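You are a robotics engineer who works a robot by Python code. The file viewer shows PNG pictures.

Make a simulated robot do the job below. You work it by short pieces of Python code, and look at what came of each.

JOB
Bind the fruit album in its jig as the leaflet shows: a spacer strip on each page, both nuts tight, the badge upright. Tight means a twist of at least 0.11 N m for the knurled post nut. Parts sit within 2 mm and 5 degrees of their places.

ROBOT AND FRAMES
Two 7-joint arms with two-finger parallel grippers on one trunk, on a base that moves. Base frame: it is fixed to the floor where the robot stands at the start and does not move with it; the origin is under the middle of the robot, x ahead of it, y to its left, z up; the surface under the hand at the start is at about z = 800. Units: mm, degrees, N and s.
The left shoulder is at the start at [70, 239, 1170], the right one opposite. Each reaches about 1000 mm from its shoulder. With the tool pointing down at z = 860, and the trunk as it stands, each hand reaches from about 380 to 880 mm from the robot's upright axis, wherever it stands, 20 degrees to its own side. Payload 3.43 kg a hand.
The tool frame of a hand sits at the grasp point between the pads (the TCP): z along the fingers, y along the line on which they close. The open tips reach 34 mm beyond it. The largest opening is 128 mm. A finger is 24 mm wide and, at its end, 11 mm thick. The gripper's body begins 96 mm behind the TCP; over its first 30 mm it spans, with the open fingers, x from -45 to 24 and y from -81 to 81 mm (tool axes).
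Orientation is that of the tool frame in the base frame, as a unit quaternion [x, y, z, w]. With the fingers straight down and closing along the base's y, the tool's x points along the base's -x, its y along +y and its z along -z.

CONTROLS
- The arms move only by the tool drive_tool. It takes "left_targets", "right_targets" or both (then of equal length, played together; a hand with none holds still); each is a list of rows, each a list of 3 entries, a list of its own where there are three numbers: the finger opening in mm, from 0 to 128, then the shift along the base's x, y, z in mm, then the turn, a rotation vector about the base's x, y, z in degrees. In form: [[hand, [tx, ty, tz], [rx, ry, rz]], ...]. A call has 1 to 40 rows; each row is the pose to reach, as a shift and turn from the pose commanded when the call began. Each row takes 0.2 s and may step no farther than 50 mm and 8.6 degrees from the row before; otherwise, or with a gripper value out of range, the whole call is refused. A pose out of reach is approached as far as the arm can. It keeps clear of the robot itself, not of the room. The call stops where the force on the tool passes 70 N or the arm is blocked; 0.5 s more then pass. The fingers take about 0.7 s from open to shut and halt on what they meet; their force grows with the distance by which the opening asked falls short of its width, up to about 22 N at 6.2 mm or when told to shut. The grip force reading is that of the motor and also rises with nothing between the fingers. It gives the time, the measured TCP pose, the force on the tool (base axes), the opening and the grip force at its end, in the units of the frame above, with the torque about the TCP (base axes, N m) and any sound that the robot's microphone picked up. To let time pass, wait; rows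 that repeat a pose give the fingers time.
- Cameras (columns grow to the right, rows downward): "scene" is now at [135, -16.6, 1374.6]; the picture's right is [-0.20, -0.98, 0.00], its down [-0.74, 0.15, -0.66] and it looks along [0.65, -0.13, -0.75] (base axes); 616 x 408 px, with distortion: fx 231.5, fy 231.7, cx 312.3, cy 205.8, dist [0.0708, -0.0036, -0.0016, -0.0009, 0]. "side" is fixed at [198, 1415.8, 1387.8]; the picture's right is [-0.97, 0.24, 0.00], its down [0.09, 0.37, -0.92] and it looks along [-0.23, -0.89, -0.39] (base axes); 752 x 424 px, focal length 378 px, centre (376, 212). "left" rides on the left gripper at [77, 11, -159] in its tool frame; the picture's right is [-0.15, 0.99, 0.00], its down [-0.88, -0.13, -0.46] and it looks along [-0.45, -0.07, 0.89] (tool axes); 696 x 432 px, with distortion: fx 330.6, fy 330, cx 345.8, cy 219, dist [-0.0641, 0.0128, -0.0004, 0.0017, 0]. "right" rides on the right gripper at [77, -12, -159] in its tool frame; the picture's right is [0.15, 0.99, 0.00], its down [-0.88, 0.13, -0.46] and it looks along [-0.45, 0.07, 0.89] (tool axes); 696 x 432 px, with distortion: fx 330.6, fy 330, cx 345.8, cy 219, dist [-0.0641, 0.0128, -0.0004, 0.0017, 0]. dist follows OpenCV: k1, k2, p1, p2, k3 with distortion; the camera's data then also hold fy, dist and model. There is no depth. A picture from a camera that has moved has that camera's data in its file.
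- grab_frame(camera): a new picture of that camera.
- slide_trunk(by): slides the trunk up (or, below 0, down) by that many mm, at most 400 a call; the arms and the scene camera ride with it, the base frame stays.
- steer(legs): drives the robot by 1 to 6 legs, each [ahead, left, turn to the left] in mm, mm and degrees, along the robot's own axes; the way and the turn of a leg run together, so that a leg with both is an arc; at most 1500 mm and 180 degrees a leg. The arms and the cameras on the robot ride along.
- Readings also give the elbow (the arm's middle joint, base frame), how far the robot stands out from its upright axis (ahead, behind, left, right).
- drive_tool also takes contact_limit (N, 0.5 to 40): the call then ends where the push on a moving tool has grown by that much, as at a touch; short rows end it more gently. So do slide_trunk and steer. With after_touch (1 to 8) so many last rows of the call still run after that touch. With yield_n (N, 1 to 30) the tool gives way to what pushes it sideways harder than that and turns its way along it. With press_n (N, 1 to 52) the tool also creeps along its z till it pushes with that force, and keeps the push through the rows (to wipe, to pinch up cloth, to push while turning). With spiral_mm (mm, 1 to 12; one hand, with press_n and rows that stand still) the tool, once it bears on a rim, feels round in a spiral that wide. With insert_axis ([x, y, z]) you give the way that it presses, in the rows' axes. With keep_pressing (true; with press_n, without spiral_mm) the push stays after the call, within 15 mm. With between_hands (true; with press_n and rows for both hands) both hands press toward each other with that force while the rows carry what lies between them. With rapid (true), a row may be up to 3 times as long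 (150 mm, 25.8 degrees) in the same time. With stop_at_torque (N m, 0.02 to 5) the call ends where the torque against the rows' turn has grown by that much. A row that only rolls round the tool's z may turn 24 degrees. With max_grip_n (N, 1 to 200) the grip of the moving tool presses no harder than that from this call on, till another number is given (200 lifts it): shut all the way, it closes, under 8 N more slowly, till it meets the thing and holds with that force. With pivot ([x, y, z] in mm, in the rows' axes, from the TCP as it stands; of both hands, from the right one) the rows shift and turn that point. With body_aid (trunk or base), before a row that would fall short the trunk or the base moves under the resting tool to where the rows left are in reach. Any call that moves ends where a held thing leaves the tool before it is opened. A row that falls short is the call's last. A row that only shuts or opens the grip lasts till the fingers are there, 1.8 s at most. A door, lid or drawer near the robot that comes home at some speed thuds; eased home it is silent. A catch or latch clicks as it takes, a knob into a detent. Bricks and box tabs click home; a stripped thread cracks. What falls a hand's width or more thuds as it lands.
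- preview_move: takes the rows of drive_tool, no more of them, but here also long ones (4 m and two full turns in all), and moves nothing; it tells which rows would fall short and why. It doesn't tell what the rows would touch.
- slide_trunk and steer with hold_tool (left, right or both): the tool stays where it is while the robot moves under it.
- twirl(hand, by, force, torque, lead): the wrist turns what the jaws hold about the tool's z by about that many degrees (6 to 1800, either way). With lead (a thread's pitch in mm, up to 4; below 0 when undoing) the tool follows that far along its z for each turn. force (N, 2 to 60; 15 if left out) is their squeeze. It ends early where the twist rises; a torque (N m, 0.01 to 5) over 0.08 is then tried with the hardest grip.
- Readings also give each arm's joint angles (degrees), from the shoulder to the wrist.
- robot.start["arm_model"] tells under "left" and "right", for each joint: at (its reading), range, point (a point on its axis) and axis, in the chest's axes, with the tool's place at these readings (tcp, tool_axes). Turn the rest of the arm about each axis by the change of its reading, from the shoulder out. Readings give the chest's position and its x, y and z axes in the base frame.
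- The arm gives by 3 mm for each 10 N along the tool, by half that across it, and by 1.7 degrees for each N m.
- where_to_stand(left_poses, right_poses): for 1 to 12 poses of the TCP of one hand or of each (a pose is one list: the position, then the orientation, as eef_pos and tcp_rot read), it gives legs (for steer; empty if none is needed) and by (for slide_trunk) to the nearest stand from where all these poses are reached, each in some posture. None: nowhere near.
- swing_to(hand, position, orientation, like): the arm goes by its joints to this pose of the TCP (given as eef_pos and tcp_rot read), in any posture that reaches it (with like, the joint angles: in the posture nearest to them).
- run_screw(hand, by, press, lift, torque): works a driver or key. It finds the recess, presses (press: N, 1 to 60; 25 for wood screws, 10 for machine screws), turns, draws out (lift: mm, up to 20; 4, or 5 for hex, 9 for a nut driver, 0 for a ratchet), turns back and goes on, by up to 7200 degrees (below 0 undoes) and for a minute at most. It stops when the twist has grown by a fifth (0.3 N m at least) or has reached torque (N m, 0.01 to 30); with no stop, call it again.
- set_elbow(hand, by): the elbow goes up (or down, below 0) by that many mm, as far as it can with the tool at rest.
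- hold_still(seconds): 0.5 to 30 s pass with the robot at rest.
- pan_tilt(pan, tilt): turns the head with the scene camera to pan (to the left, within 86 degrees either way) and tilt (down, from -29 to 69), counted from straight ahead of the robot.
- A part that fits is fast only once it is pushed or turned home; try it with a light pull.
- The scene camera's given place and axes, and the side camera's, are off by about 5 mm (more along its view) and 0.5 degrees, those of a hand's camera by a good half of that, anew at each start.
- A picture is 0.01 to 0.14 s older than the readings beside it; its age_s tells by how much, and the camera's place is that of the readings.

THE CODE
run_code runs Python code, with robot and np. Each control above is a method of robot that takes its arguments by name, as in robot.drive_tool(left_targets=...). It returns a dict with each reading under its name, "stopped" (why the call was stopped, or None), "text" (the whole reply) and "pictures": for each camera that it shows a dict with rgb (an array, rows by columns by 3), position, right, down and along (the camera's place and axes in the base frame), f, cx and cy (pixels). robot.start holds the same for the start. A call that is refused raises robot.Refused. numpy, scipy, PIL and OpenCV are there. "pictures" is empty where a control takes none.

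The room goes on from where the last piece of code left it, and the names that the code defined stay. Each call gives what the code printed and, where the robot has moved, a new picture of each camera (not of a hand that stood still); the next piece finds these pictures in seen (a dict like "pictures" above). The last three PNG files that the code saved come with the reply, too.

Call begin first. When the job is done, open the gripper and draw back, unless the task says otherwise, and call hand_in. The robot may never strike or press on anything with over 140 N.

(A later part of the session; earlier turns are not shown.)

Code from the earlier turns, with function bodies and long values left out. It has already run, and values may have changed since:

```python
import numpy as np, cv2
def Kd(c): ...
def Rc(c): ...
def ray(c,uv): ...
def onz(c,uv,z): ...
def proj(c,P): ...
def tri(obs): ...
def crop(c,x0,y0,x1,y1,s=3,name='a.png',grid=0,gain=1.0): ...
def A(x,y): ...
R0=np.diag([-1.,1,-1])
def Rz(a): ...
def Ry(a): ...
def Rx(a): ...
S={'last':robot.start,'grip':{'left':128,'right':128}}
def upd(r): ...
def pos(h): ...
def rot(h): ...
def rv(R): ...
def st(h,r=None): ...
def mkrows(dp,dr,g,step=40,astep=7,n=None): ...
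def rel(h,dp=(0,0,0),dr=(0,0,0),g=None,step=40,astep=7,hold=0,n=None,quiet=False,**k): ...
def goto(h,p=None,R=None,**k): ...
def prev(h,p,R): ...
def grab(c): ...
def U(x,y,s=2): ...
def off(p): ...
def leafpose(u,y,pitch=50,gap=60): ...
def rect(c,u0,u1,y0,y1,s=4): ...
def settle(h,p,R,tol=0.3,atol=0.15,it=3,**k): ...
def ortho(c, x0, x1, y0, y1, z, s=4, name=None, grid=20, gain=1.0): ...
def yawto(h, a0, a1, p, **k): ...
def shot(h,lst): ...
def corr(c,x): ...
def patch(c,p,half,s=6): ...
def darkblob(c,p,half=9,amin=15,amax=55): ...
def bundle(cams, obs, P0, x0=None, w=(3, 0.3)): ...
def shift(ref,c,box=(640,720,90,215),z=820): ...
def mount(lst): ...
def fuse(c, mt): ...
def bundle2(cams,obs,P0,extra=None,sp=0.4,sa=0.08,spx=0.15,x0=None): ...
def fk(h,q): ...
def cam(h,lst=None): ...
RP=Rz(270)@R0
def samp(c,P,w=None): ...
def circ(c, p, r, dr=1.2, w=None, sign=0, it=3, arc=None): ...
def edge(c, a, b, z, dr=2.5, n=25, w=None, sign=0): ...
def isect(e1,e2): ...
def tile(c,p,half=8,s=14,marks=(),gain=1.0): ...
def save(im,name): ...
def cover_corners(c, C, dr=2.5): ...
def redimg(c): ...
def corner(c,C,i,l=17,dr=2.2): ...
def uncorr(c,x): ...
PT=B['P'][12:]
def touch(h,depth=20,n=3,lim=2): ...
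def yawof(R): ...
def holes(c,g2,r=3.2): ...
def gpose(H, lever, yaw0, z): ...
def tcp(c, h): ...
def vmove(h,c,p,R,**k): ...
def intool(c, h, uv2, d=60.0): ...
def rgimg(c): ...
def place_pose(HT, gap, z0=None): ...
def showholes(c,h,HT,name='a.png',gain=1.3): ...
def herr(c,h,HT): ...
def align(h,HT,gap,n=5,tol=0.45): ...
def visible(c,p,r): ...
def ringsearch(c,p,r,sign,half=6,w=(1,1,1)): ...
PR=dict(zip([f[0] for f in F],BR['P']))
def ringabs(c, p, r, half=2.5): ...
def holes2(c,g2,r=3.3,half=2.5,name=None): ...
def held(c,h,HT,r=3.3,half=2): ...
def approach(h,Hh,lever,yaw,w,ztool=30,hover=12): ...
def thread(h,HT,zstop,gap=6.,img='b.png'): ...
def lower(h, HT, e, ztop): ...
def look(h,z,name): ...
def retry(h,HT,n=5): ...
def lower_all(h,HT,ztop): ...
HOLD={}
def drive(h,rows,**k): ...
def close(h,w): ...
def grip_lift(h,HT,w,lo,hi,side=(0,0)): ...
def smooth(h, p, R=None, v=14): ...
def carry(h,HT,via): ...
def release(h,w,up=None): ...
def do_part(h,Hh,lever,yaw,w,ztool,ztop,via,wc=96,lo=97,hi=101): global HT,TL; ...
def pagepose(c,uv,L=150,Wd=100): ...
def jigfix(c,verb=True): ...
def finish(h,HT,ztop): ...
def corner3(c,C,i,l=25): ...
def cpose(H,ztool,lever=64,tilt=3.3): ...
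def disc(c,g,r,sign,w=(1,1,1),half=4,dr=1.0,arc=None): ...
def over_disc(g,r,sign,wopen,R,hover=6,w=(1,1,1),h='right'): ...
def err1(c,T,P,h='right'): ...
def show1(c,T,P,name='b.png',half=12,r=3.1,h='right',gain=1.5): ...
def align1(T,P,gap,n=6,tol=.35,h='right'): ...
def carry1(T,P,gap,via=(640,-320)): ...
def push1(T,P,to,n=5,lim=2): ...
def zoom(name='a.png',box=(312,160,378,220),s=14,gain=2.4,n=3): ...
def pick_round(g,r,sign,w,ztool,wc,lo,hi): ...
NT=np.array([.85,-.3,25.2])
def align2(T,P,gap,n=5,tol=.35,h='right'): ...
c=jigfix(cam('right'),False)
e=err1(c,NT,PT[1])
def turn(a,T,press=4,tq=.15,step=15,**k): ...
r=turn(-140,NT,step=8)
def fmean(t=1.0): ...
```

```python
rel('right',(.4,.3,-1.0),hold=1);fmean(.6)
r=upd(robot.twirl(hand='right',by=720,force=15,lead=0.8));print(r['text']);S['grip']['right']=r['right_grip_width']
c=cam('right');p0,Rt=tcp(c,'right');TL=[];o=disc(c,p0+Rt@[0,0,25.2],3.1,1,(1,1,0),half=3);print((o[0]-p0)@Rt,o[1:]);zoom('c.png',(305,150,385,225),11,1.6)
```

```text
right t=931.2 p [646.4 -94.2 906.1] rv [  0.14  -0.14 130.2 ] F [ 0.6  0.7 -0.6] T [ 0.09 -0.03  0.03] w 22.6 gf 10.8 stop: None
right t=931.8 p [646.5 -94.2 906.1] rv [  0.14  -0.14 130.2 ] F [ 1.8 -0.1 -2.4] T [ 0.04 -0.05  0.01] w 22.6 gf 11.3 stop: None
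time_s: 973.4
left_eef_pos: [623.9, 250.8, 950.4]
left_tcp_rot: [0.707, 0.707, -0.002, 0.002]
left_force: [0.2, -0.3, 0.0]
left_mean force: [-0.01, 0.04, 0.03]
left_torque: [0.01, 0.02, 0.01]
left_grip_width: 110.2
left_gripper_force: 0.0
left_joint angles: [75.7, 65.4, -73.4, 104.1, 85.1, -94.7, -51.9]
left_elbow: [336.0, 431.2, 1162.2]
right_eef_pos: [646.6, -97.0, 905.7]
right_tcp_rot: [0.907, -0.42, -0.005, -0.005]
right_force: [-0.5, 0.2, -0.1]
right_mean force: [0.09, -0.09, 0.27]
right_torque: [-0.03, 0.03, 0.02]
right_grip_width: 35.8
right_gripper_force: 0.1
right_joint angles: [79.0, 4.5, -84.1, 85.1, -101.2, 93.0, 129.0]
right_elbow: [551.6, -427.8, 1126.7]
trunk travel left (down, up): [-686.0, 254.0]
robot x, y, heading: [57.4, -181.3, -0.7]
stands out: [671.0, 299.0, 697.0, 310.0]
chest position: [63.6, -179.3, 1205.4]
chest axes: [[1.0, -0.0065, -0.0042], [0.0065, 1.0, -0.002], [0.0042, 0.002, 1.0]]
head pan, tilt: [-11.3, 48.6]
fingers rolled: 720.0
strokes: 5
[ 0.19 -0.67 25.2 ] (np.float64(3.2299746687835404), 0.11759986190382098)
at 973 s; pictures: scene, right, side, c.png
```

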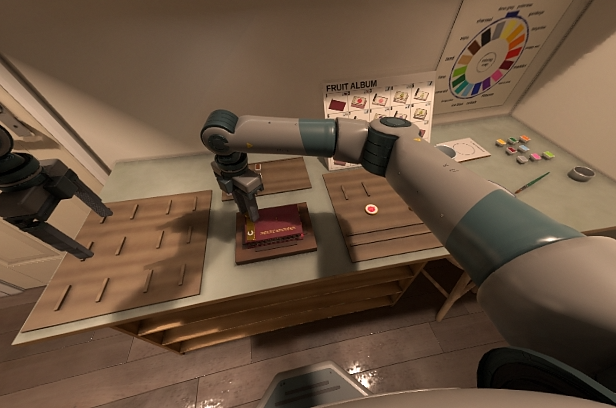

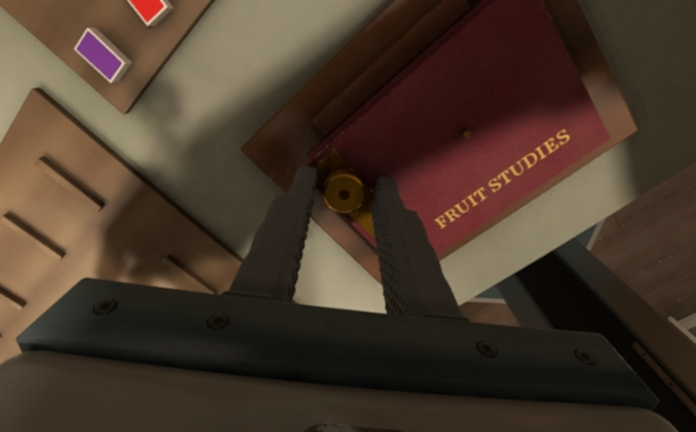

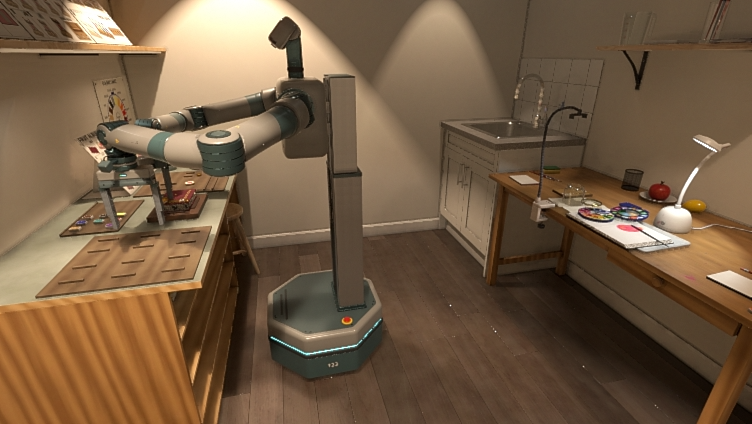

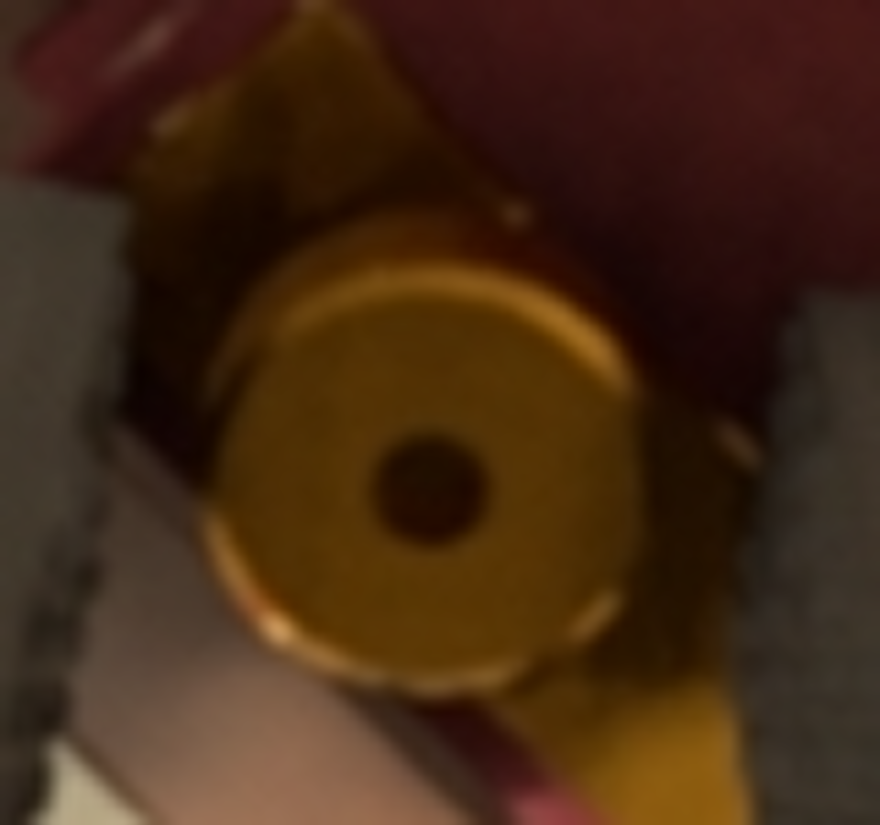

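```python
RS=Rx(-45)@RP
goto('left',(625,180,900),RS,g=128,quiet=True)
goto('left',(625,75,885),RS,step=20,hold=2)
print(S['last']['left_joint angles'])
def sideview(name='a.png',s=9,n=3):
    c=cam('left');av=np.mean([c['rgb'].astype(np.float32)]+[grab('left')['rgb'].astype(np.float32) for k in range(n-1)],0)
    xx,zz=np.meshgrid(np.arange(690,545,-1/s),np.arange(895,820,-1/s))
    m=proj(c,np.stack([xx,np.full_like(xx,-88.),zz],-1).reshape(-1,3)).reshape(xx.shape+(2,)).astype(np.float32)
    o=cv2.remap(av,m[...,0],m[...,1],cv2.INTER_CUBIC);o=(255*np.clip(o/255*1.3,0,1)**(1/1.3)).astype(np.uint8)
    for z in range(825,895,5):
        Y=int((895-z)*s);cv2.line(o,(0,Y),(12,Y),(0,255,255),1);cv2.putText(o,str(z),(14,Y+4),0,.4,(0,255,255),1)
    if name: save(o,name)
    return o
sideview();
```

```text
left t=978.1 p [625.9  76.4 886.7] rv [-35.1  -35.1  -85.03] F [ 0.5  0.6 -0.1] T [ 0.03  0.   -0.03] w 128.0 gf 0.1 stop: None
[56.9, 61.2, -67.2, 100.2, 113.5, -61.8, -65.1]
at 978 s; pictures: scene, left, side, a.png
```

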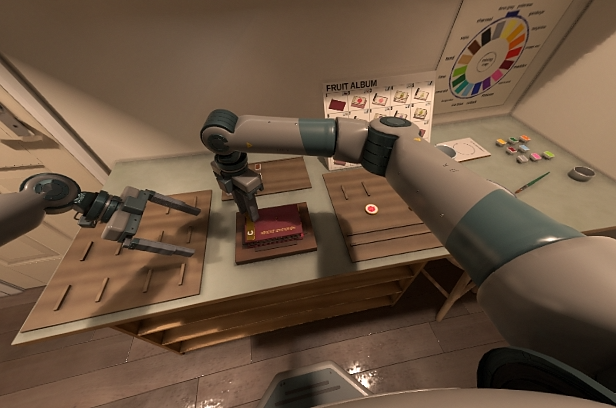

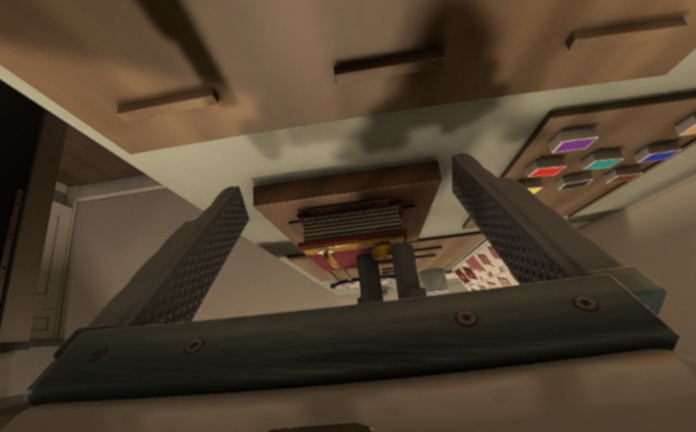

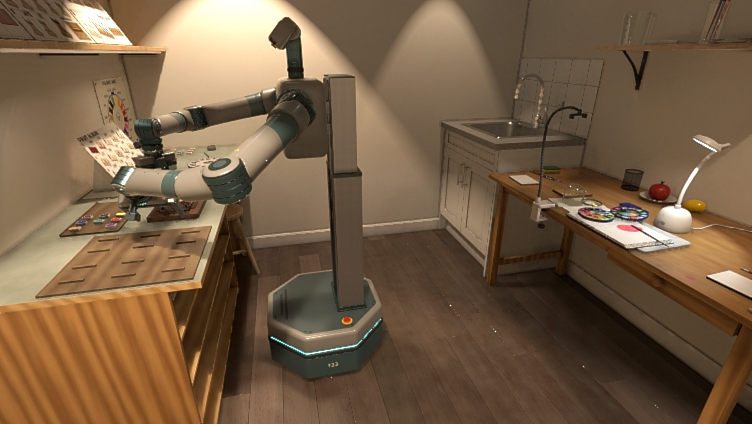

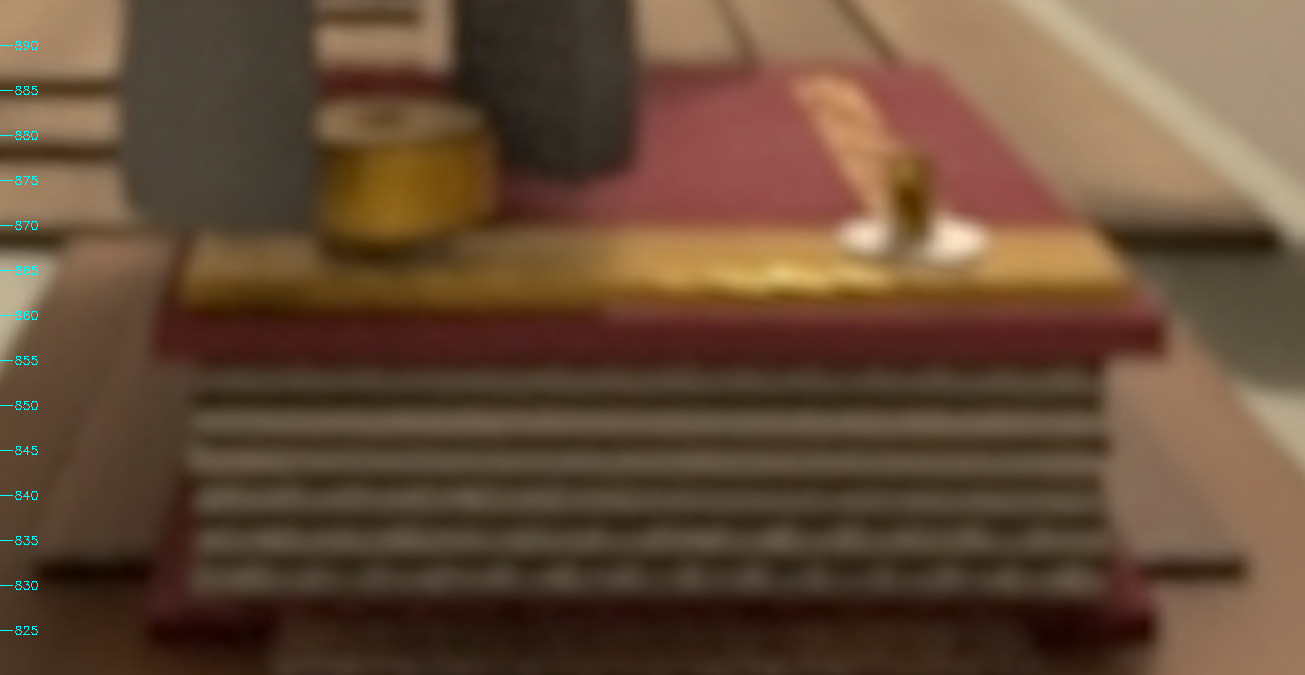

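```python
def twirl(**k):
    r=upd(robot.twirl(hand='right',**k));S['grip']['right']=r['right_grip_width'];st('right')
    print([l for l in r['text'].split('\n') if not l.startswith(('left_','right_','trunk','robot x','stands','chest','head','time_s'))]);return r
r=twirl(by=1440,force=15,lead=0.9)
sideview();
```

```text
right t=1055.4 p [647.6 -95.7 901.9] rv [  -0.13   -0.13 -108.55] F [ 0.2 -0.2 -0.3] T [-0.03 -0.03  0.01] w 36.0 gf 0.1 stop: it turns too hard, or the strokes slip, at about 0.40 N m
['fingers rolled: 891.0', 'strokes: 11', 'stopped: it turns too hard, or the strokes slip, at about 0.40 N m']
at 1055 s; pictures: scene, right, side, a.png
```

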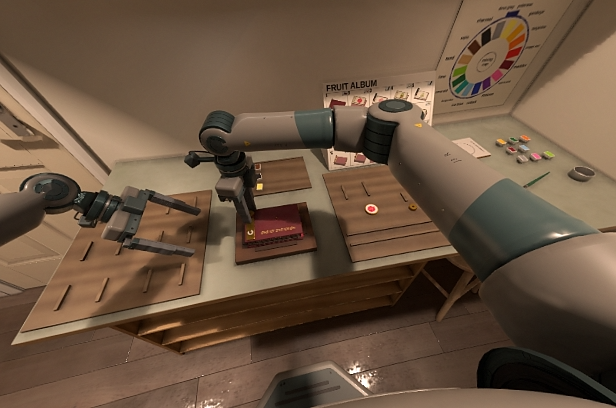

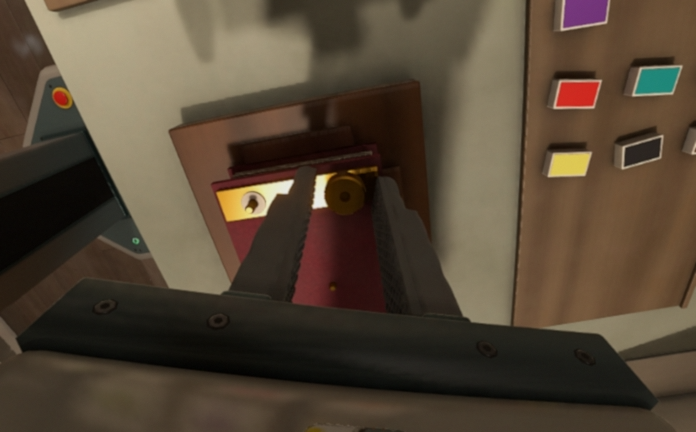

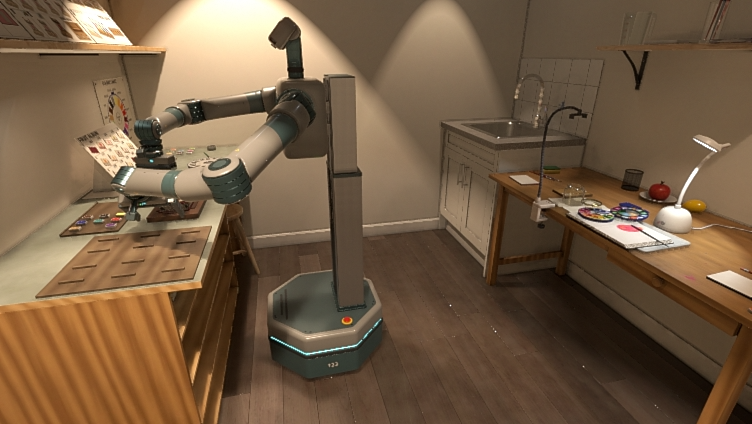

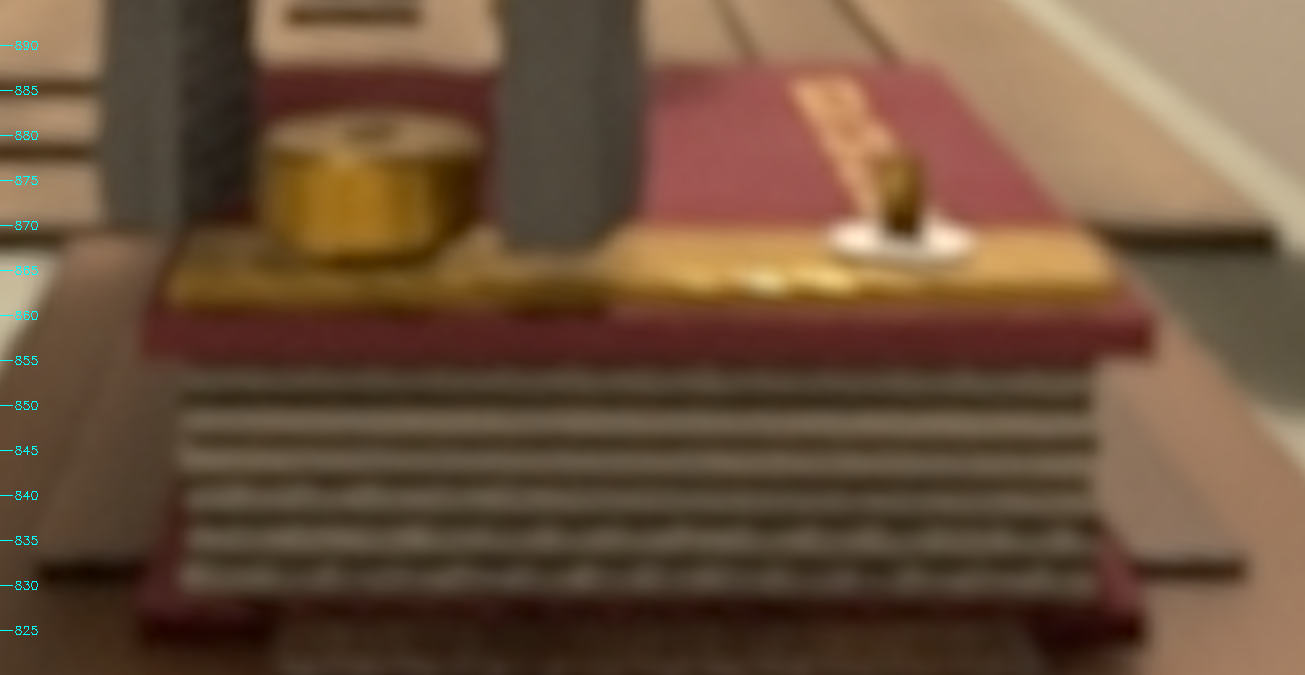

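```python
rel('right',(0,0,35),step=8,g=40,quiet=True)
V=[]
for p in [(612,-110,935),(590,-85,935),(617,-135,940)]:
    goto('right',p,RP,g=100,hold=3,quiet=True);c=jigfix(cam('right'));V.append(c)
    TL=[]
    print('post',circ(c,ringabs(c,PT[0],2.1,3),2.1,.9),'nut',circ(c,ringabs(c,np.r_[PT[1,:2],878.8],3.1,3),3.1,.9))
ortho(V[2],550,690,-250,-60,861.7,6,'a.png',10,1.3)
save(np.hstack([tile(c,PT[0],10,20,[(PT[0],2,(0,255,255))],1.2) for c in V]),'b.png')
```

```text
jig dx -1.48 dy 0.30 n 82 scat [0.06, 0.07, 0.18]
post (array([589.09, -94.86, 876.48]), np.float64(1.9294244431422793), 0.073708239524619) nut (array([648.95, -95.79, 878.8 ]), np.float64(3.124518082137333), 0.20521599717861055)
  jig dx -1.59 dy -0.04 n 82 scat [0.04, 0.08, 0.17]
post (array([589.09, -95.05, 876.48]), np.float64(1.8218766647868367), 0.061132726007324195) nut (array([645.85, -92.91, 878.8 ]), np.float64(2.918937498233772), 0.29012731714228557)
  jig dx -1.89 dy -0.17 n 82 scat [0.06, 0.1, 0.09]
post (array([589.39, -94.57, 876.48]), np.float64(1.9301744745743394), 0.05248260671460415) nut (array([649.03, -95.49, 878.8 ]), np.float64(3.186511631853493), 0.16617020570885552)
at 1060 s; pictures: scene, right, side, a.png, b.png
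```

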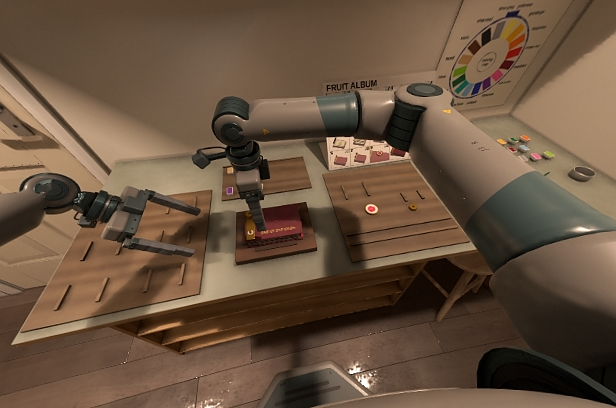

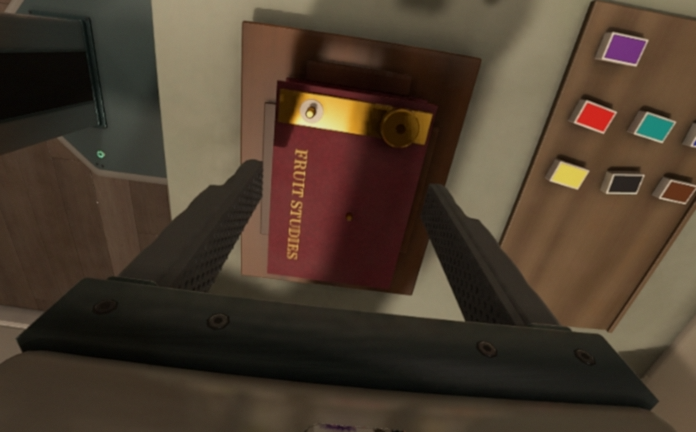

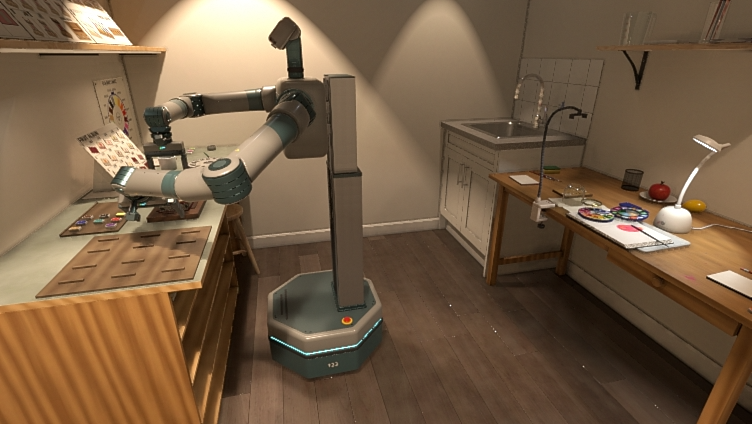

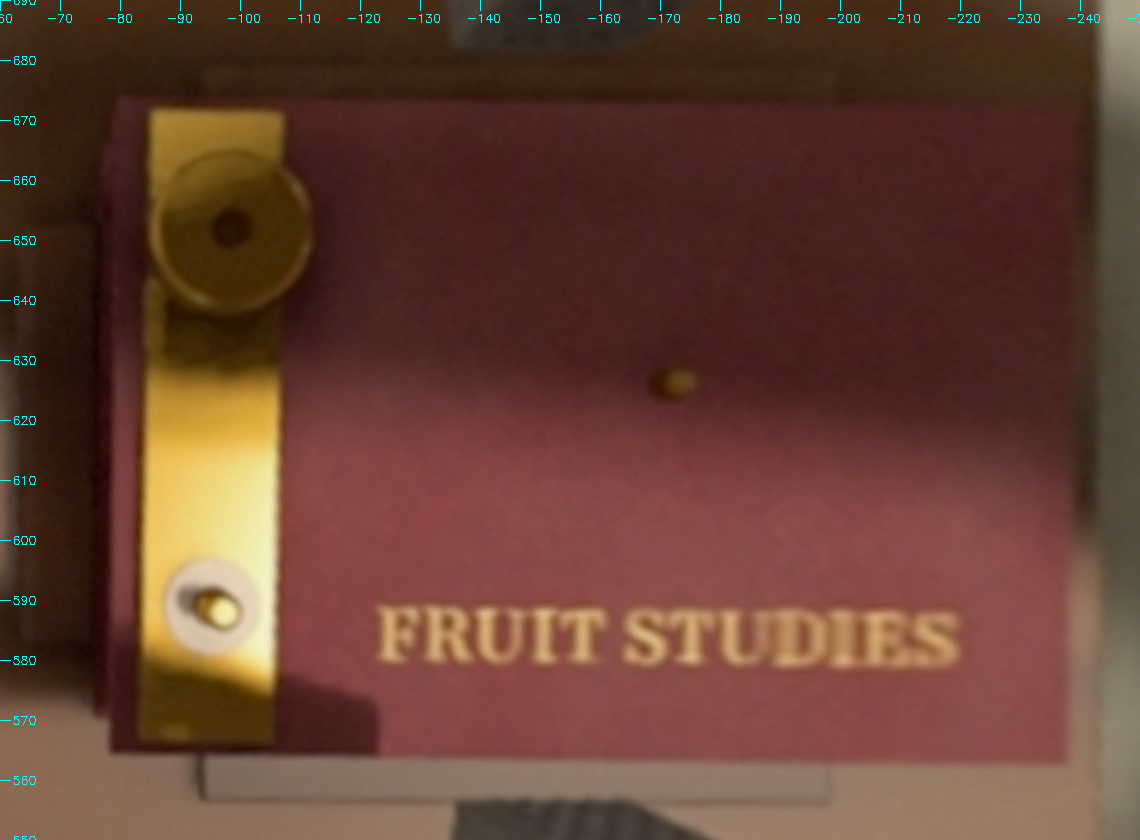

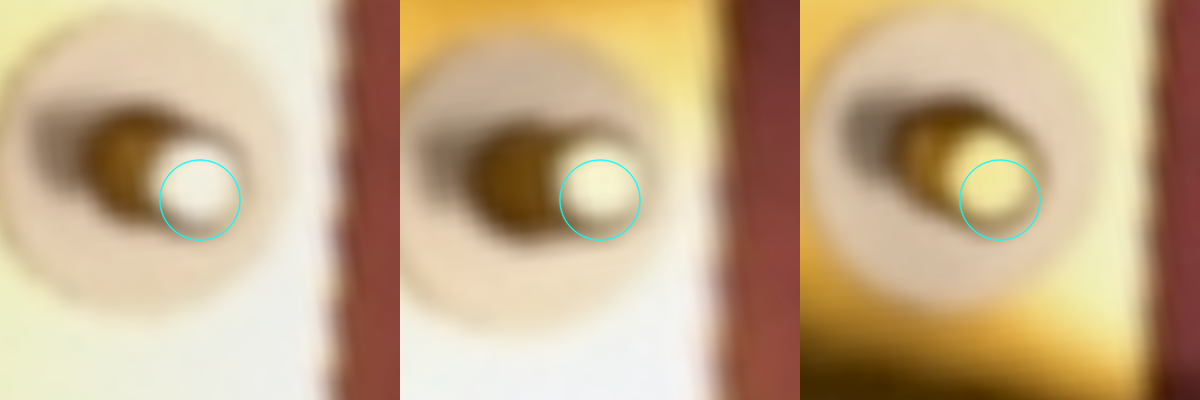

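```python
PT0=PT.copy();PT=np.array([[589.2,-94.9,876.5],[649.1,-95.6,876.5]])
TL=[]
RN=Rz(-20)@R0
goto('right',(617,-560,935),RN,g=38,quiet=True)
c,o=over_disc(PR['n2'],3.1,1,38,RN,3,w=(1,1,0))
NT=pick_round(PR['n2'],3.1,1,(1,1,0),25.4,18,21,27)
zoom('c.png',(305,150,385,225),11,1.6);save(np.hstack(TL),'b.png')
```

```text
off [-0.64  1.8   9.02] r 3.07 fit 0.06
off [ 0.9  -0.21  0.34] r 3.11 fit 0.06
off [ 0.92  0.11 -1.63] r 3.08 fit 0.05
off [-0.17 -0.6   0.3 ] r 3.07 fit 0.07
in tool [ 0.12  0.66 37.3 ] (np.float64(3.087612953380029), 0.04697121625312255)
in tool [-0.21  0.49 23.92] (np.float64(3.09479882515339), 0.033757506028825456)
in tool [-0.28  0.5  24.83] (np.float64(3.0994354817080607), 0.048262207053071396)
right t=1073.5 p [ 618.1 -618.5  843.6] rv [ -0.12   0.12 -19.92] F [ 0.3 -0.4  0.2] T [-0.03  0.   -0.01] w 22.5 gf 12.9 stop: None
held [ 0.58 -0.32 24.63] (np.float64(3.0946484715015337), 0.04729222232146769)
right t=1075.1 p [ 617.4 -618.9  864.1] rv [ -0.12   0.12 -19.92] F [-0.4  0.4 -1.5] T [ 0.   -0.02  0.02] w 22.5 gf 13.4 stop: None
lifted [ 0.66 -0.33 24.63] (np.float64(3.104598560317149), 0.038234973337472736)
at 1075 s; pictures: scene, right, side, c.png
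```

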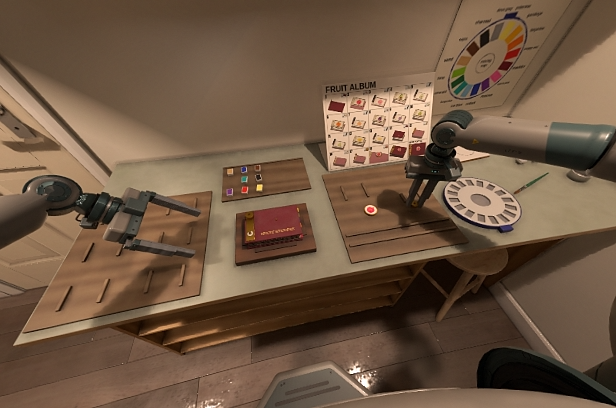

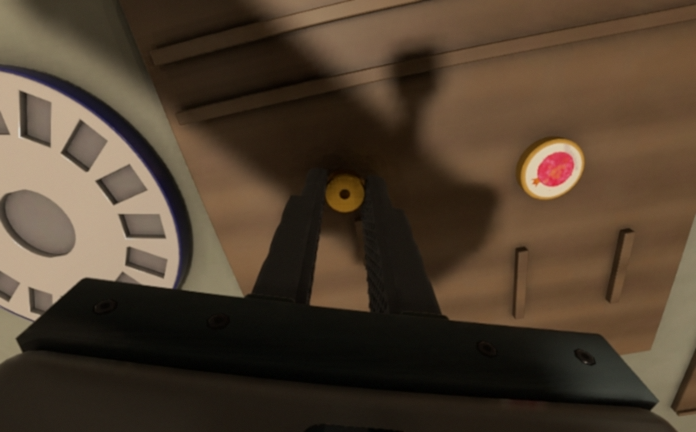

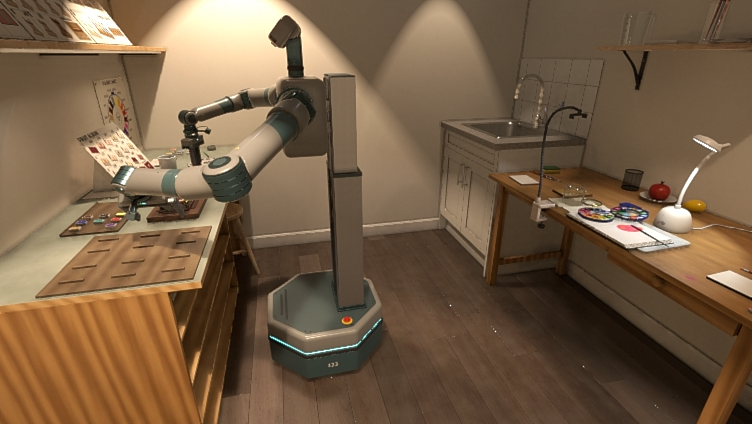

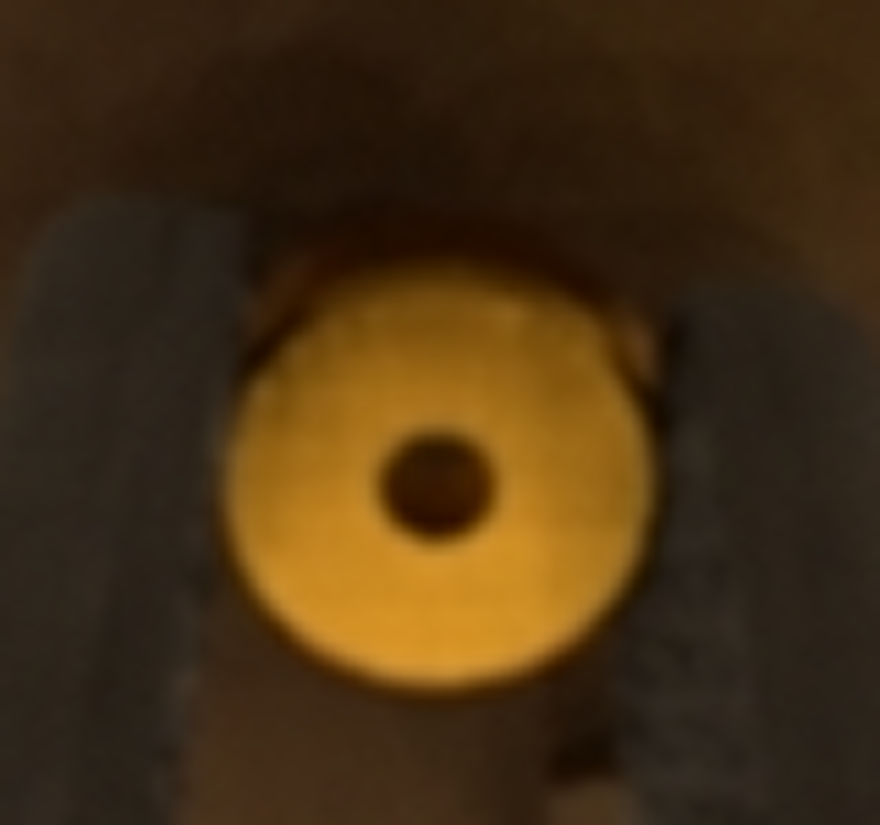

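```python
import inspect
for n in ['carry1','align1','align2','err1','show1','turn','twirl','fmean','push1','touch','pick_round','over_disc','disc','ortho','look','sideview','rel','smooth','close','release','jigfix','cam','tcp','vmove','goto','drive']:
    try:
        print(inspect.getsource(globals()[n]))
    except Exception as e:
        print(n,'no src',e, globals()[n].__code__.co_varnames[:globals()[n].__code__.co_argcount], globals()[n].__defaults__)
print(pos('right'),rot('right'),NT,PT,HOLD)
```

```text
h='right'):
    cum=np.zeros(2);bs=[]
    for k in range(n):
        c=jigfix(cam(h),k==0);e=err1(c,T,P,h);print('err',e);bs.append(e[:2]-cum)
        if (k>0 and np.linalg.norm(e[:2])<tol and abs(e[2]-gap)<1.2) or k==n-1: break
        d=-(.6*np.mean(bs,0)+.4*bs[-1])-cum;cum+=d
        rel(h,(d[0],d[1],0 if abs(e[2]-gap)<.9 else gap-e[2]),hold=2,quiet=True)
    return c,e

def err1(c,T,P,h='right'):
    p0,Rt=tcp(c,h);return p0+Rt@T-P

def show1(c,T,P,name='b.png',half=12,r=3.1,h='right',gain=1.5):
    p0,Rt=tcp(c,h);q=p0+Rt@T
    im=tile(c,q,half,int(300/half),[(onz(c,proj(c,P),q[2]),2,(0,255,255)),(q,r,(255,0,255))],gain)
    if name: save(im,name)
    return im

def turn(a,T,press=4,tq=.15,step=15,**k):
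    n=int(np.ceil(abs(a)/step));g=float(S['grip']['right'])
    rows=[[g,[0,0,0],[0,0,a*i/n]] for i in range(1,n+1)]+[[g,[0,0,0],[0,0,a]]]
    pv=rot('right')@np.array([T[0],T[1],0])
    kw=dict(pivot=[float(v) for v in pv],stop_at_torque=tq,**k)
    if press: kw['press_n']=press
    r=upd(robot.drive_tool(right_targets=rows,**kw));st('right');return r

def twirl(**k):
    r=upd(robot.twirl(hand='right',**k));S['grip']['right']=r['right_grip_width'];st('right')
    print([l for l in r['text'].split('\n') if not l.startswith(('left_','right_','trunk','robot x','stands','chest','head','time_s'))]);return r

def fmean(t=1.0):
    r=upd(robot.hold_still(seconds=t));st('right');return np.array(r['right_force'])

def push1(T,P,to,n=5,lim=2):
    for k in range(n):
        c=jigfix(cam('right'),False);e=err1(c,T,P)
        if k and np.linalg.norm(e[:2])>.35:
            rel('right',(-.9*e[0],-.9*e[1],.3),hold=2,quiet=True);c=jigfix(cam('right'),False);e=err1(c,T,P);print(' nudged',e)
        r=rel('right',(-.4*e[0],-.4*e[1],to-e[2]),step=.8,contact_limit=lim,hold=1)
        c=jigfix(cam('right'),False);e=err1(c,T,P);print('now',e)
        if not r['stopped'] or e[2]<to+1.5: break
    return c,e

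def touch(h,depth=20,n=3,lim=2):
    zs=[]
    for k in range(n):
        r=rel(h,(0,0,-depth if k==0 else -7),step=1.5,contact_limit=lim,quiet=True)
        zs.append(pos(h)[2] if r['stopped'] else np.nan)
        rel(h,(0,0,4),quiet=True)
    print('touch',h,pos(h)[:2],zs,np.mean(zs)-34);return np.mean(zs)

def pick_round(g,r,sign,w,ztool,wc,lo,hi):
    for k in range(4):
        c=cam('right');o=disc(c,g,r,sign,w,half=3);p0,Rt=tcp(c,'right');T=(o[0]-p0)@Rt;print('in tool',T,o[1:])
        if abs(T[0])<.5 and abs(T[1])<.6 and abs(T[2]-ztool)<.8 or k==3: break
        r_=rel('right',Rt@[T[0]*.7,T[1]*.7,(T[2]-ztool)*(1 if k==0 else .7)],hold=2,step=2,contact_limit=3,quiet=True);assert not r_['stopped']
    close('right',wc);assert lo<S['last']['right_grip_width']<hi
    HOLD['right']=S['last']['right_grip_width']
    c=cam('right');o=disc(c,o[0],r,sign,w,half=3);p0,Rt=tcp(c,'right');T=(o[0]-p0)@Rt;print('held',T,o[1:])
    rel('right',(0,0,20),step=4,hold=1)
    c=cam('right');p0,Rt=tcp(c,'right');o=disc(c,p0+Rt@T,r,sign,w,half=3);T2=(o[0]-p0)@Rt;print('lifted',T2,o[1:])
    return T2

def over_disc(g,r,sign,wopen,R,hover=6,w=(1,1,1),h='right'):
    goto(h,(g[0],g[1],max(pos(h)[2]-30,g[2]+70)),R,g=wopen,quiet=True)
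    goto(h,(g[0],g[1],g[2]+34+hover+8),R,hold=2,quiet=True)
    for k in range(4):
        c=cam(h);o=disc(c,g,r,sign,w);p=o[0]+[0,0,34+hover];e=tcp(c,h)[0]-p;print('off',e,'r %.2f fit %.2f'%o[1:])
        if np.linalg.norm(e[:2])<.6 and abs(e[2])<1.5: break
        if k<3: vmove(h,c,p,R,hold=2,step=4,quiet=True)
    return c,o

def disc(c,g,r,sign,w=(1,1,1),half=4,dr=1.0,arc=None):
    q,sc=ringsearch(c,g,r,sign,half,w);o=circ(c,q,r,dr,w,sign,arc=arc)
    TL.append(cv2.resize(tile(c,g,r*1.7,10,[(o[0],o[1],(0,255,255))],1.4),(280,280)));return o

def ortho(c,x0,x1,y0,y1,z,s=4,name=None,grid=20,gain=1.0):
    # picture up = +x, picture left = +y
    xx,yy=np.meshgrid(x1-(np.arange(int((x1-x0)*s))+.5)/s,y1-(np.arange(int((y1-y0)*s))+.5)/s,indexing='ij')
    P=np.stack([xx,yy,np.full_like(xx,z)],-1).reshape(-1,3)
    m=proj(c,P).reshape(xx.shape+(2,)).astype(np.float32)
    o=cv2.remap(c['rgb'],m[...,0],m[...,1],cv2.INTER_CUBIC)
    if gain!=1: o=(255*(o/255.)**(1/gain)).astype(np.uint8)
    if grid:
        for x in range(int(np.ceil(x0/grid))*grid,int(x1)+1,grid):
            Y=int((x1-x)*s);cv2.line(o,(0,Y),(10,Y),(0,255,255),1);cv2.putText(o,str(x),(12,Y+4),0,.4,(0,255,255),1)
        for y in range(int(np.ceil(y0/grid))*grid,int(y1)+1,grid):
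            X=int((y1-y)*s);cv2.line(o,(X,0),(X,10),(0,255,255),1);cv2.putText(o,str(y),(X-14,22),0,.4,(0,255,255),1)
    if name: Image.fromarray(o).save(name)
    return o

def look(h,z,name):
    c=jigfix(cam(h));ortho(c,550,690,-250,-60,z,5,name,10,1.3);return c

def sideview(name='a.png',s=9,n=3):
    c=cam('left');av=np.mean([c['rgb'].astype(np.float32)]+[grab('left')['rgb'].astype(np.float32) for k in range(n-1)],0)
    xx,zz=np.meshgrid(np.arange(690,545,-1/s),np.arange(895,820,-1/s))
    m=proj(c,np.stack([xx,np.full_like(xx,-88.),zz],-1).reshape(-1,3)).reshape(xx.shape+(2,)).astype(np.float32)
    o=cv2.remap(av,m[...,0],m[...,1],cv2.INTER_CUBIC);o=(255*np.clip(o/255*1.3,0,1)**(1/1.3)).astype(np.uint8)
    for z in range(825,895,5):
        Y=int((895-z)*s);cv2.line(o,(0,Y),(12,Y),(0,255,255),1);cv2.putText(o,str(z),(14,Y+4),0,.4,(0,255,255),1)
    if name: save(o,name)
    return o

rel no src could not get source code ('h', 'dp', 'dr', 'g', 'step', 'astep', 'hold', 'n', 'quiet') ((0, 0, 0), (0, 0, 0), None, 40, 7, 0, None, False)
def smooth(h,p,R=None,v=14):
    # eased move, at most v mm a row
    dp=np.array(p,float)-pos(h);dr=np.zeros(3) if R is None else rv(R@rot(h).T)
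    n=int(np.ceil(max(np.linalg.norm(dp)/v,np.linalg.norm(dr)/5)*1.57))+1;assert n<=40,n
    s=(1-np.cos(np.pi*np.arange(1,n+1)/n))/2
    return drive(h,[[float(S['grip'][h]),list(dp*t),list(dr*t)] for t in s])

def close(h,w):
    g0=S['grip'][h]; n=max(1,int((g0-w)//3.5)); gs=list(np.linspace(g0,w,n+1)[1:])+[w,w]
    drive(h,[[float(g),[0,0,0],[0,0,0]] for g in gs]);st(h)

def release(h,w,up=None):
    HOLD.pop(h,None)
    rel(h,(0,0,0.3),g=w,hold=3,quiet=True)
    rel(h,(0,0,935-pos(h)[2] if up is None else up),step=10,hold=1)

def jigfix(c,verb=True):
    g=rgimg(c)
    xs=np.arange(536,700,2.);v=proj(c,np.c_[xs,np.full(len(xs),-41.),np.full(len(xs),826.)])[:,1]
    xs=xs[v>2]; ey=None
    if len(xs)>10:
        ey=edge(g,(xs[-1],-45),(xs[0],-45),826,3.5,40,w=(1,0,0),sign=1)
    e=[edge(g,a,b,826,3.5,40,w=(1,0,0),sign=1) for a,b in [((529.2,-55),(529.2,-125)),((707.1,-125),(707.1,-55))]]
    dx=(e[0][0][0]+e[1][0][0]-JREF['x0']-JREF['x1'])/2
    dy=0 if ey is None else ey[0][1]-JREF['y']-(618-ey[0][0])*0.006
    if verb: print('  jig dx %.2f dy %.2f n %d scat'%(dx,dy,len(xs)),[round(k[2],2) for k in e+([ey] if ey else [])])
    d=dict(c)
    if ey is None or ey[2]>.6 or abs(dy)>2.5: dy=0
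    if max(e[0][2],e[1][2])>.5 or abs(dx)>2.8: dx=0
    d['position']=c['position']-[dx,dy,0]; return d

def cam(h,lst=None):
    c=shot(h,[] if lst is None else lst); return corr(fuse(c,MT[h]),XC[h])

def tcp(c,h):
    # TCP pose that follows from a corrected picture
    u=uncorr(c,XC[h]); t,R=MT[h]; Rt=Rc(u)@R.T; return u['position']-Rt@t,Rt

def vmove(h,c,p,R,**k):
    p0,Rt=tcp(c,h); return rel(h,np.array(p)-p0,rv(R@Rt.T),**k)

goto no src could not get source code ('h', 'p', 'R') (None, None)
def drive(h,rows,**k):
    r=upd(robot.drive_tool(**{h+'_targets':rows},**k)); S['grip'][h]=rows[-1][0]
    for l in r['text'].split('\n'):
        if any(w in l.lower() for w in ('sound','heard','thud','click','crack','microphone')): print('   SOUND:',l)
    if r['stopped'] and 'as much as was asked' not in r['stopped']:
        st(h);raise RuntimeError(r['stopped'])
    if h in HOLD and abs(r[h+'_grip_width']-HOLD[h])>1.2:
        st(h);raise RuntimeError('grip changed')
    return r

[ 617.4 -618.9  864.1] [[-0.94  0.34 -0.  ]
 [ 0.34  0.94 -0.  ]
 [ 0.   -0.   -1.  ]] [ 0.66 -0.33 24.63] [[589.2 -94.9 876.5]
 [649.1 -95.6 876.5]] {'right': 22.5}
at 1075 s; pictures: none, as the robot has not moved
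```

```python
smooth('right',[617,-610,930],None,14)
smooth('right',[610,-480,935],RP,18)
carry1(NT,PT[0],14,via=(600,-320))
c,e=align2(NT,PT[0],13)
show1(c,NT,PT[0],'b.png',half=20);sideview()
```

```text
  jig dx -0.73 dy -0.26 n 82 scat [0.06, 0.05, 0.13]
  jig dx -2.19 dy -0.45 n 82 scat [0.07, 0.07, 0.16]
err [ 0.08 -0.91 16.17]
err [-0.02  0.53 14.62]
err [-0.38 -0.12 11.84]
err [ 1.24 -1.28 12.37]
err [ 1.17  0.28 12.39]
at 1097 s; pictures: scene, right, side, b.png, a.png
```

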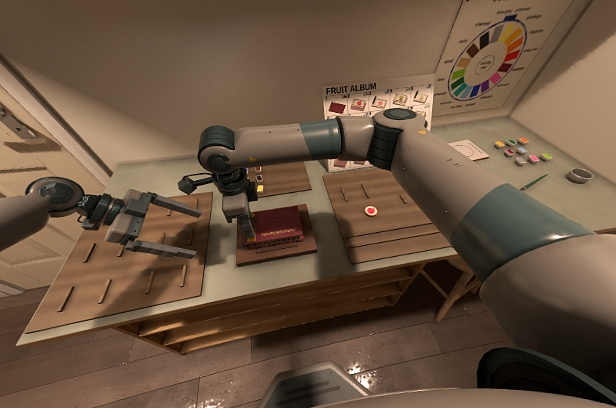

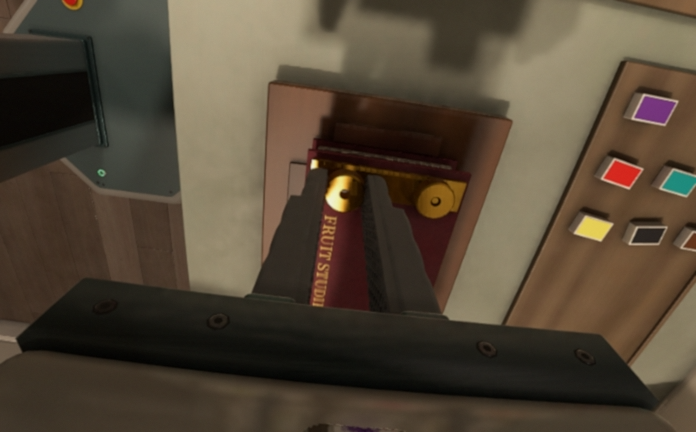

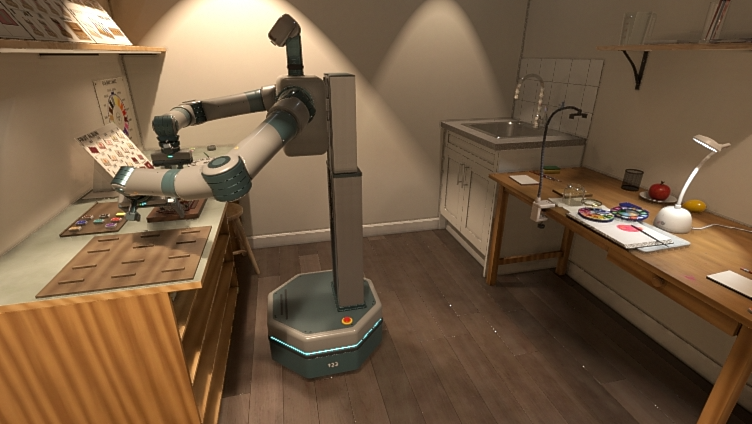

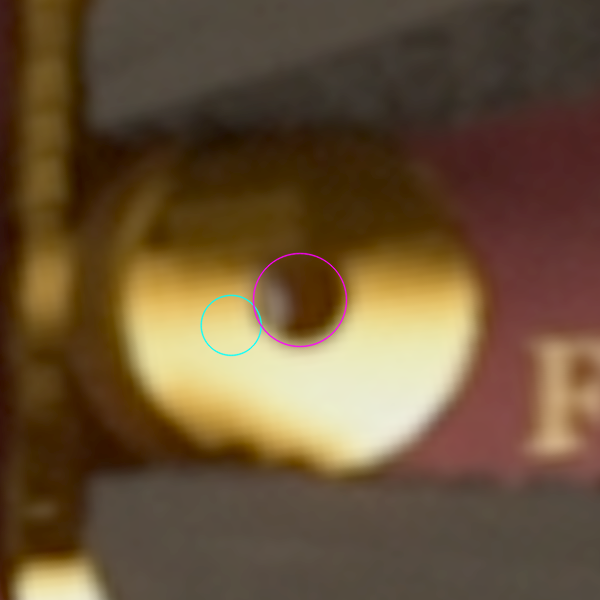

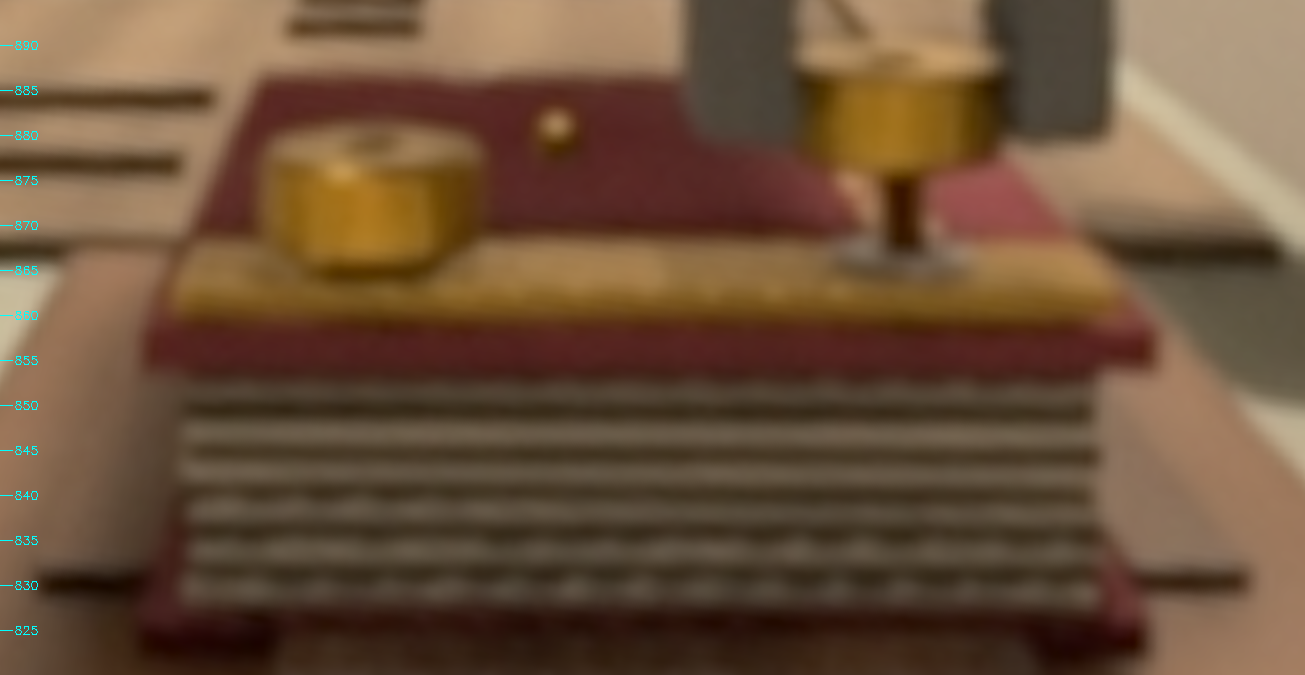

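```python
r=rel('right',(-.2,-.1,-8),step=.8,contact_limit=3,hold=1)
c=jigfix(cam('right'));e=err1(c,NT,PT[0]);print(e)
show1(c,NT,PT[0],'b.png',half=20);sideview()
```

```text
right t=1099.1 p [589.3 -95.3 907.7] rv [ -0.  -0. -90.] F [-0.6 -0.7 -0.7] T [-0.02 -0.02  0.01] w 22.5 gf 13.1 stop: stopped in row 10 (right hand): the force on the tool changed by as much as was asked; the commanded pose now lies on the row's line, as far along as the tool got
  jig dx -0.95 dy 0.12 n 82 scat [0.05, 0.06, 0.12]
[-0.12 -0.13  6.39]
at 1099 s; pictures: scene, right, side, b.png, a.png
```

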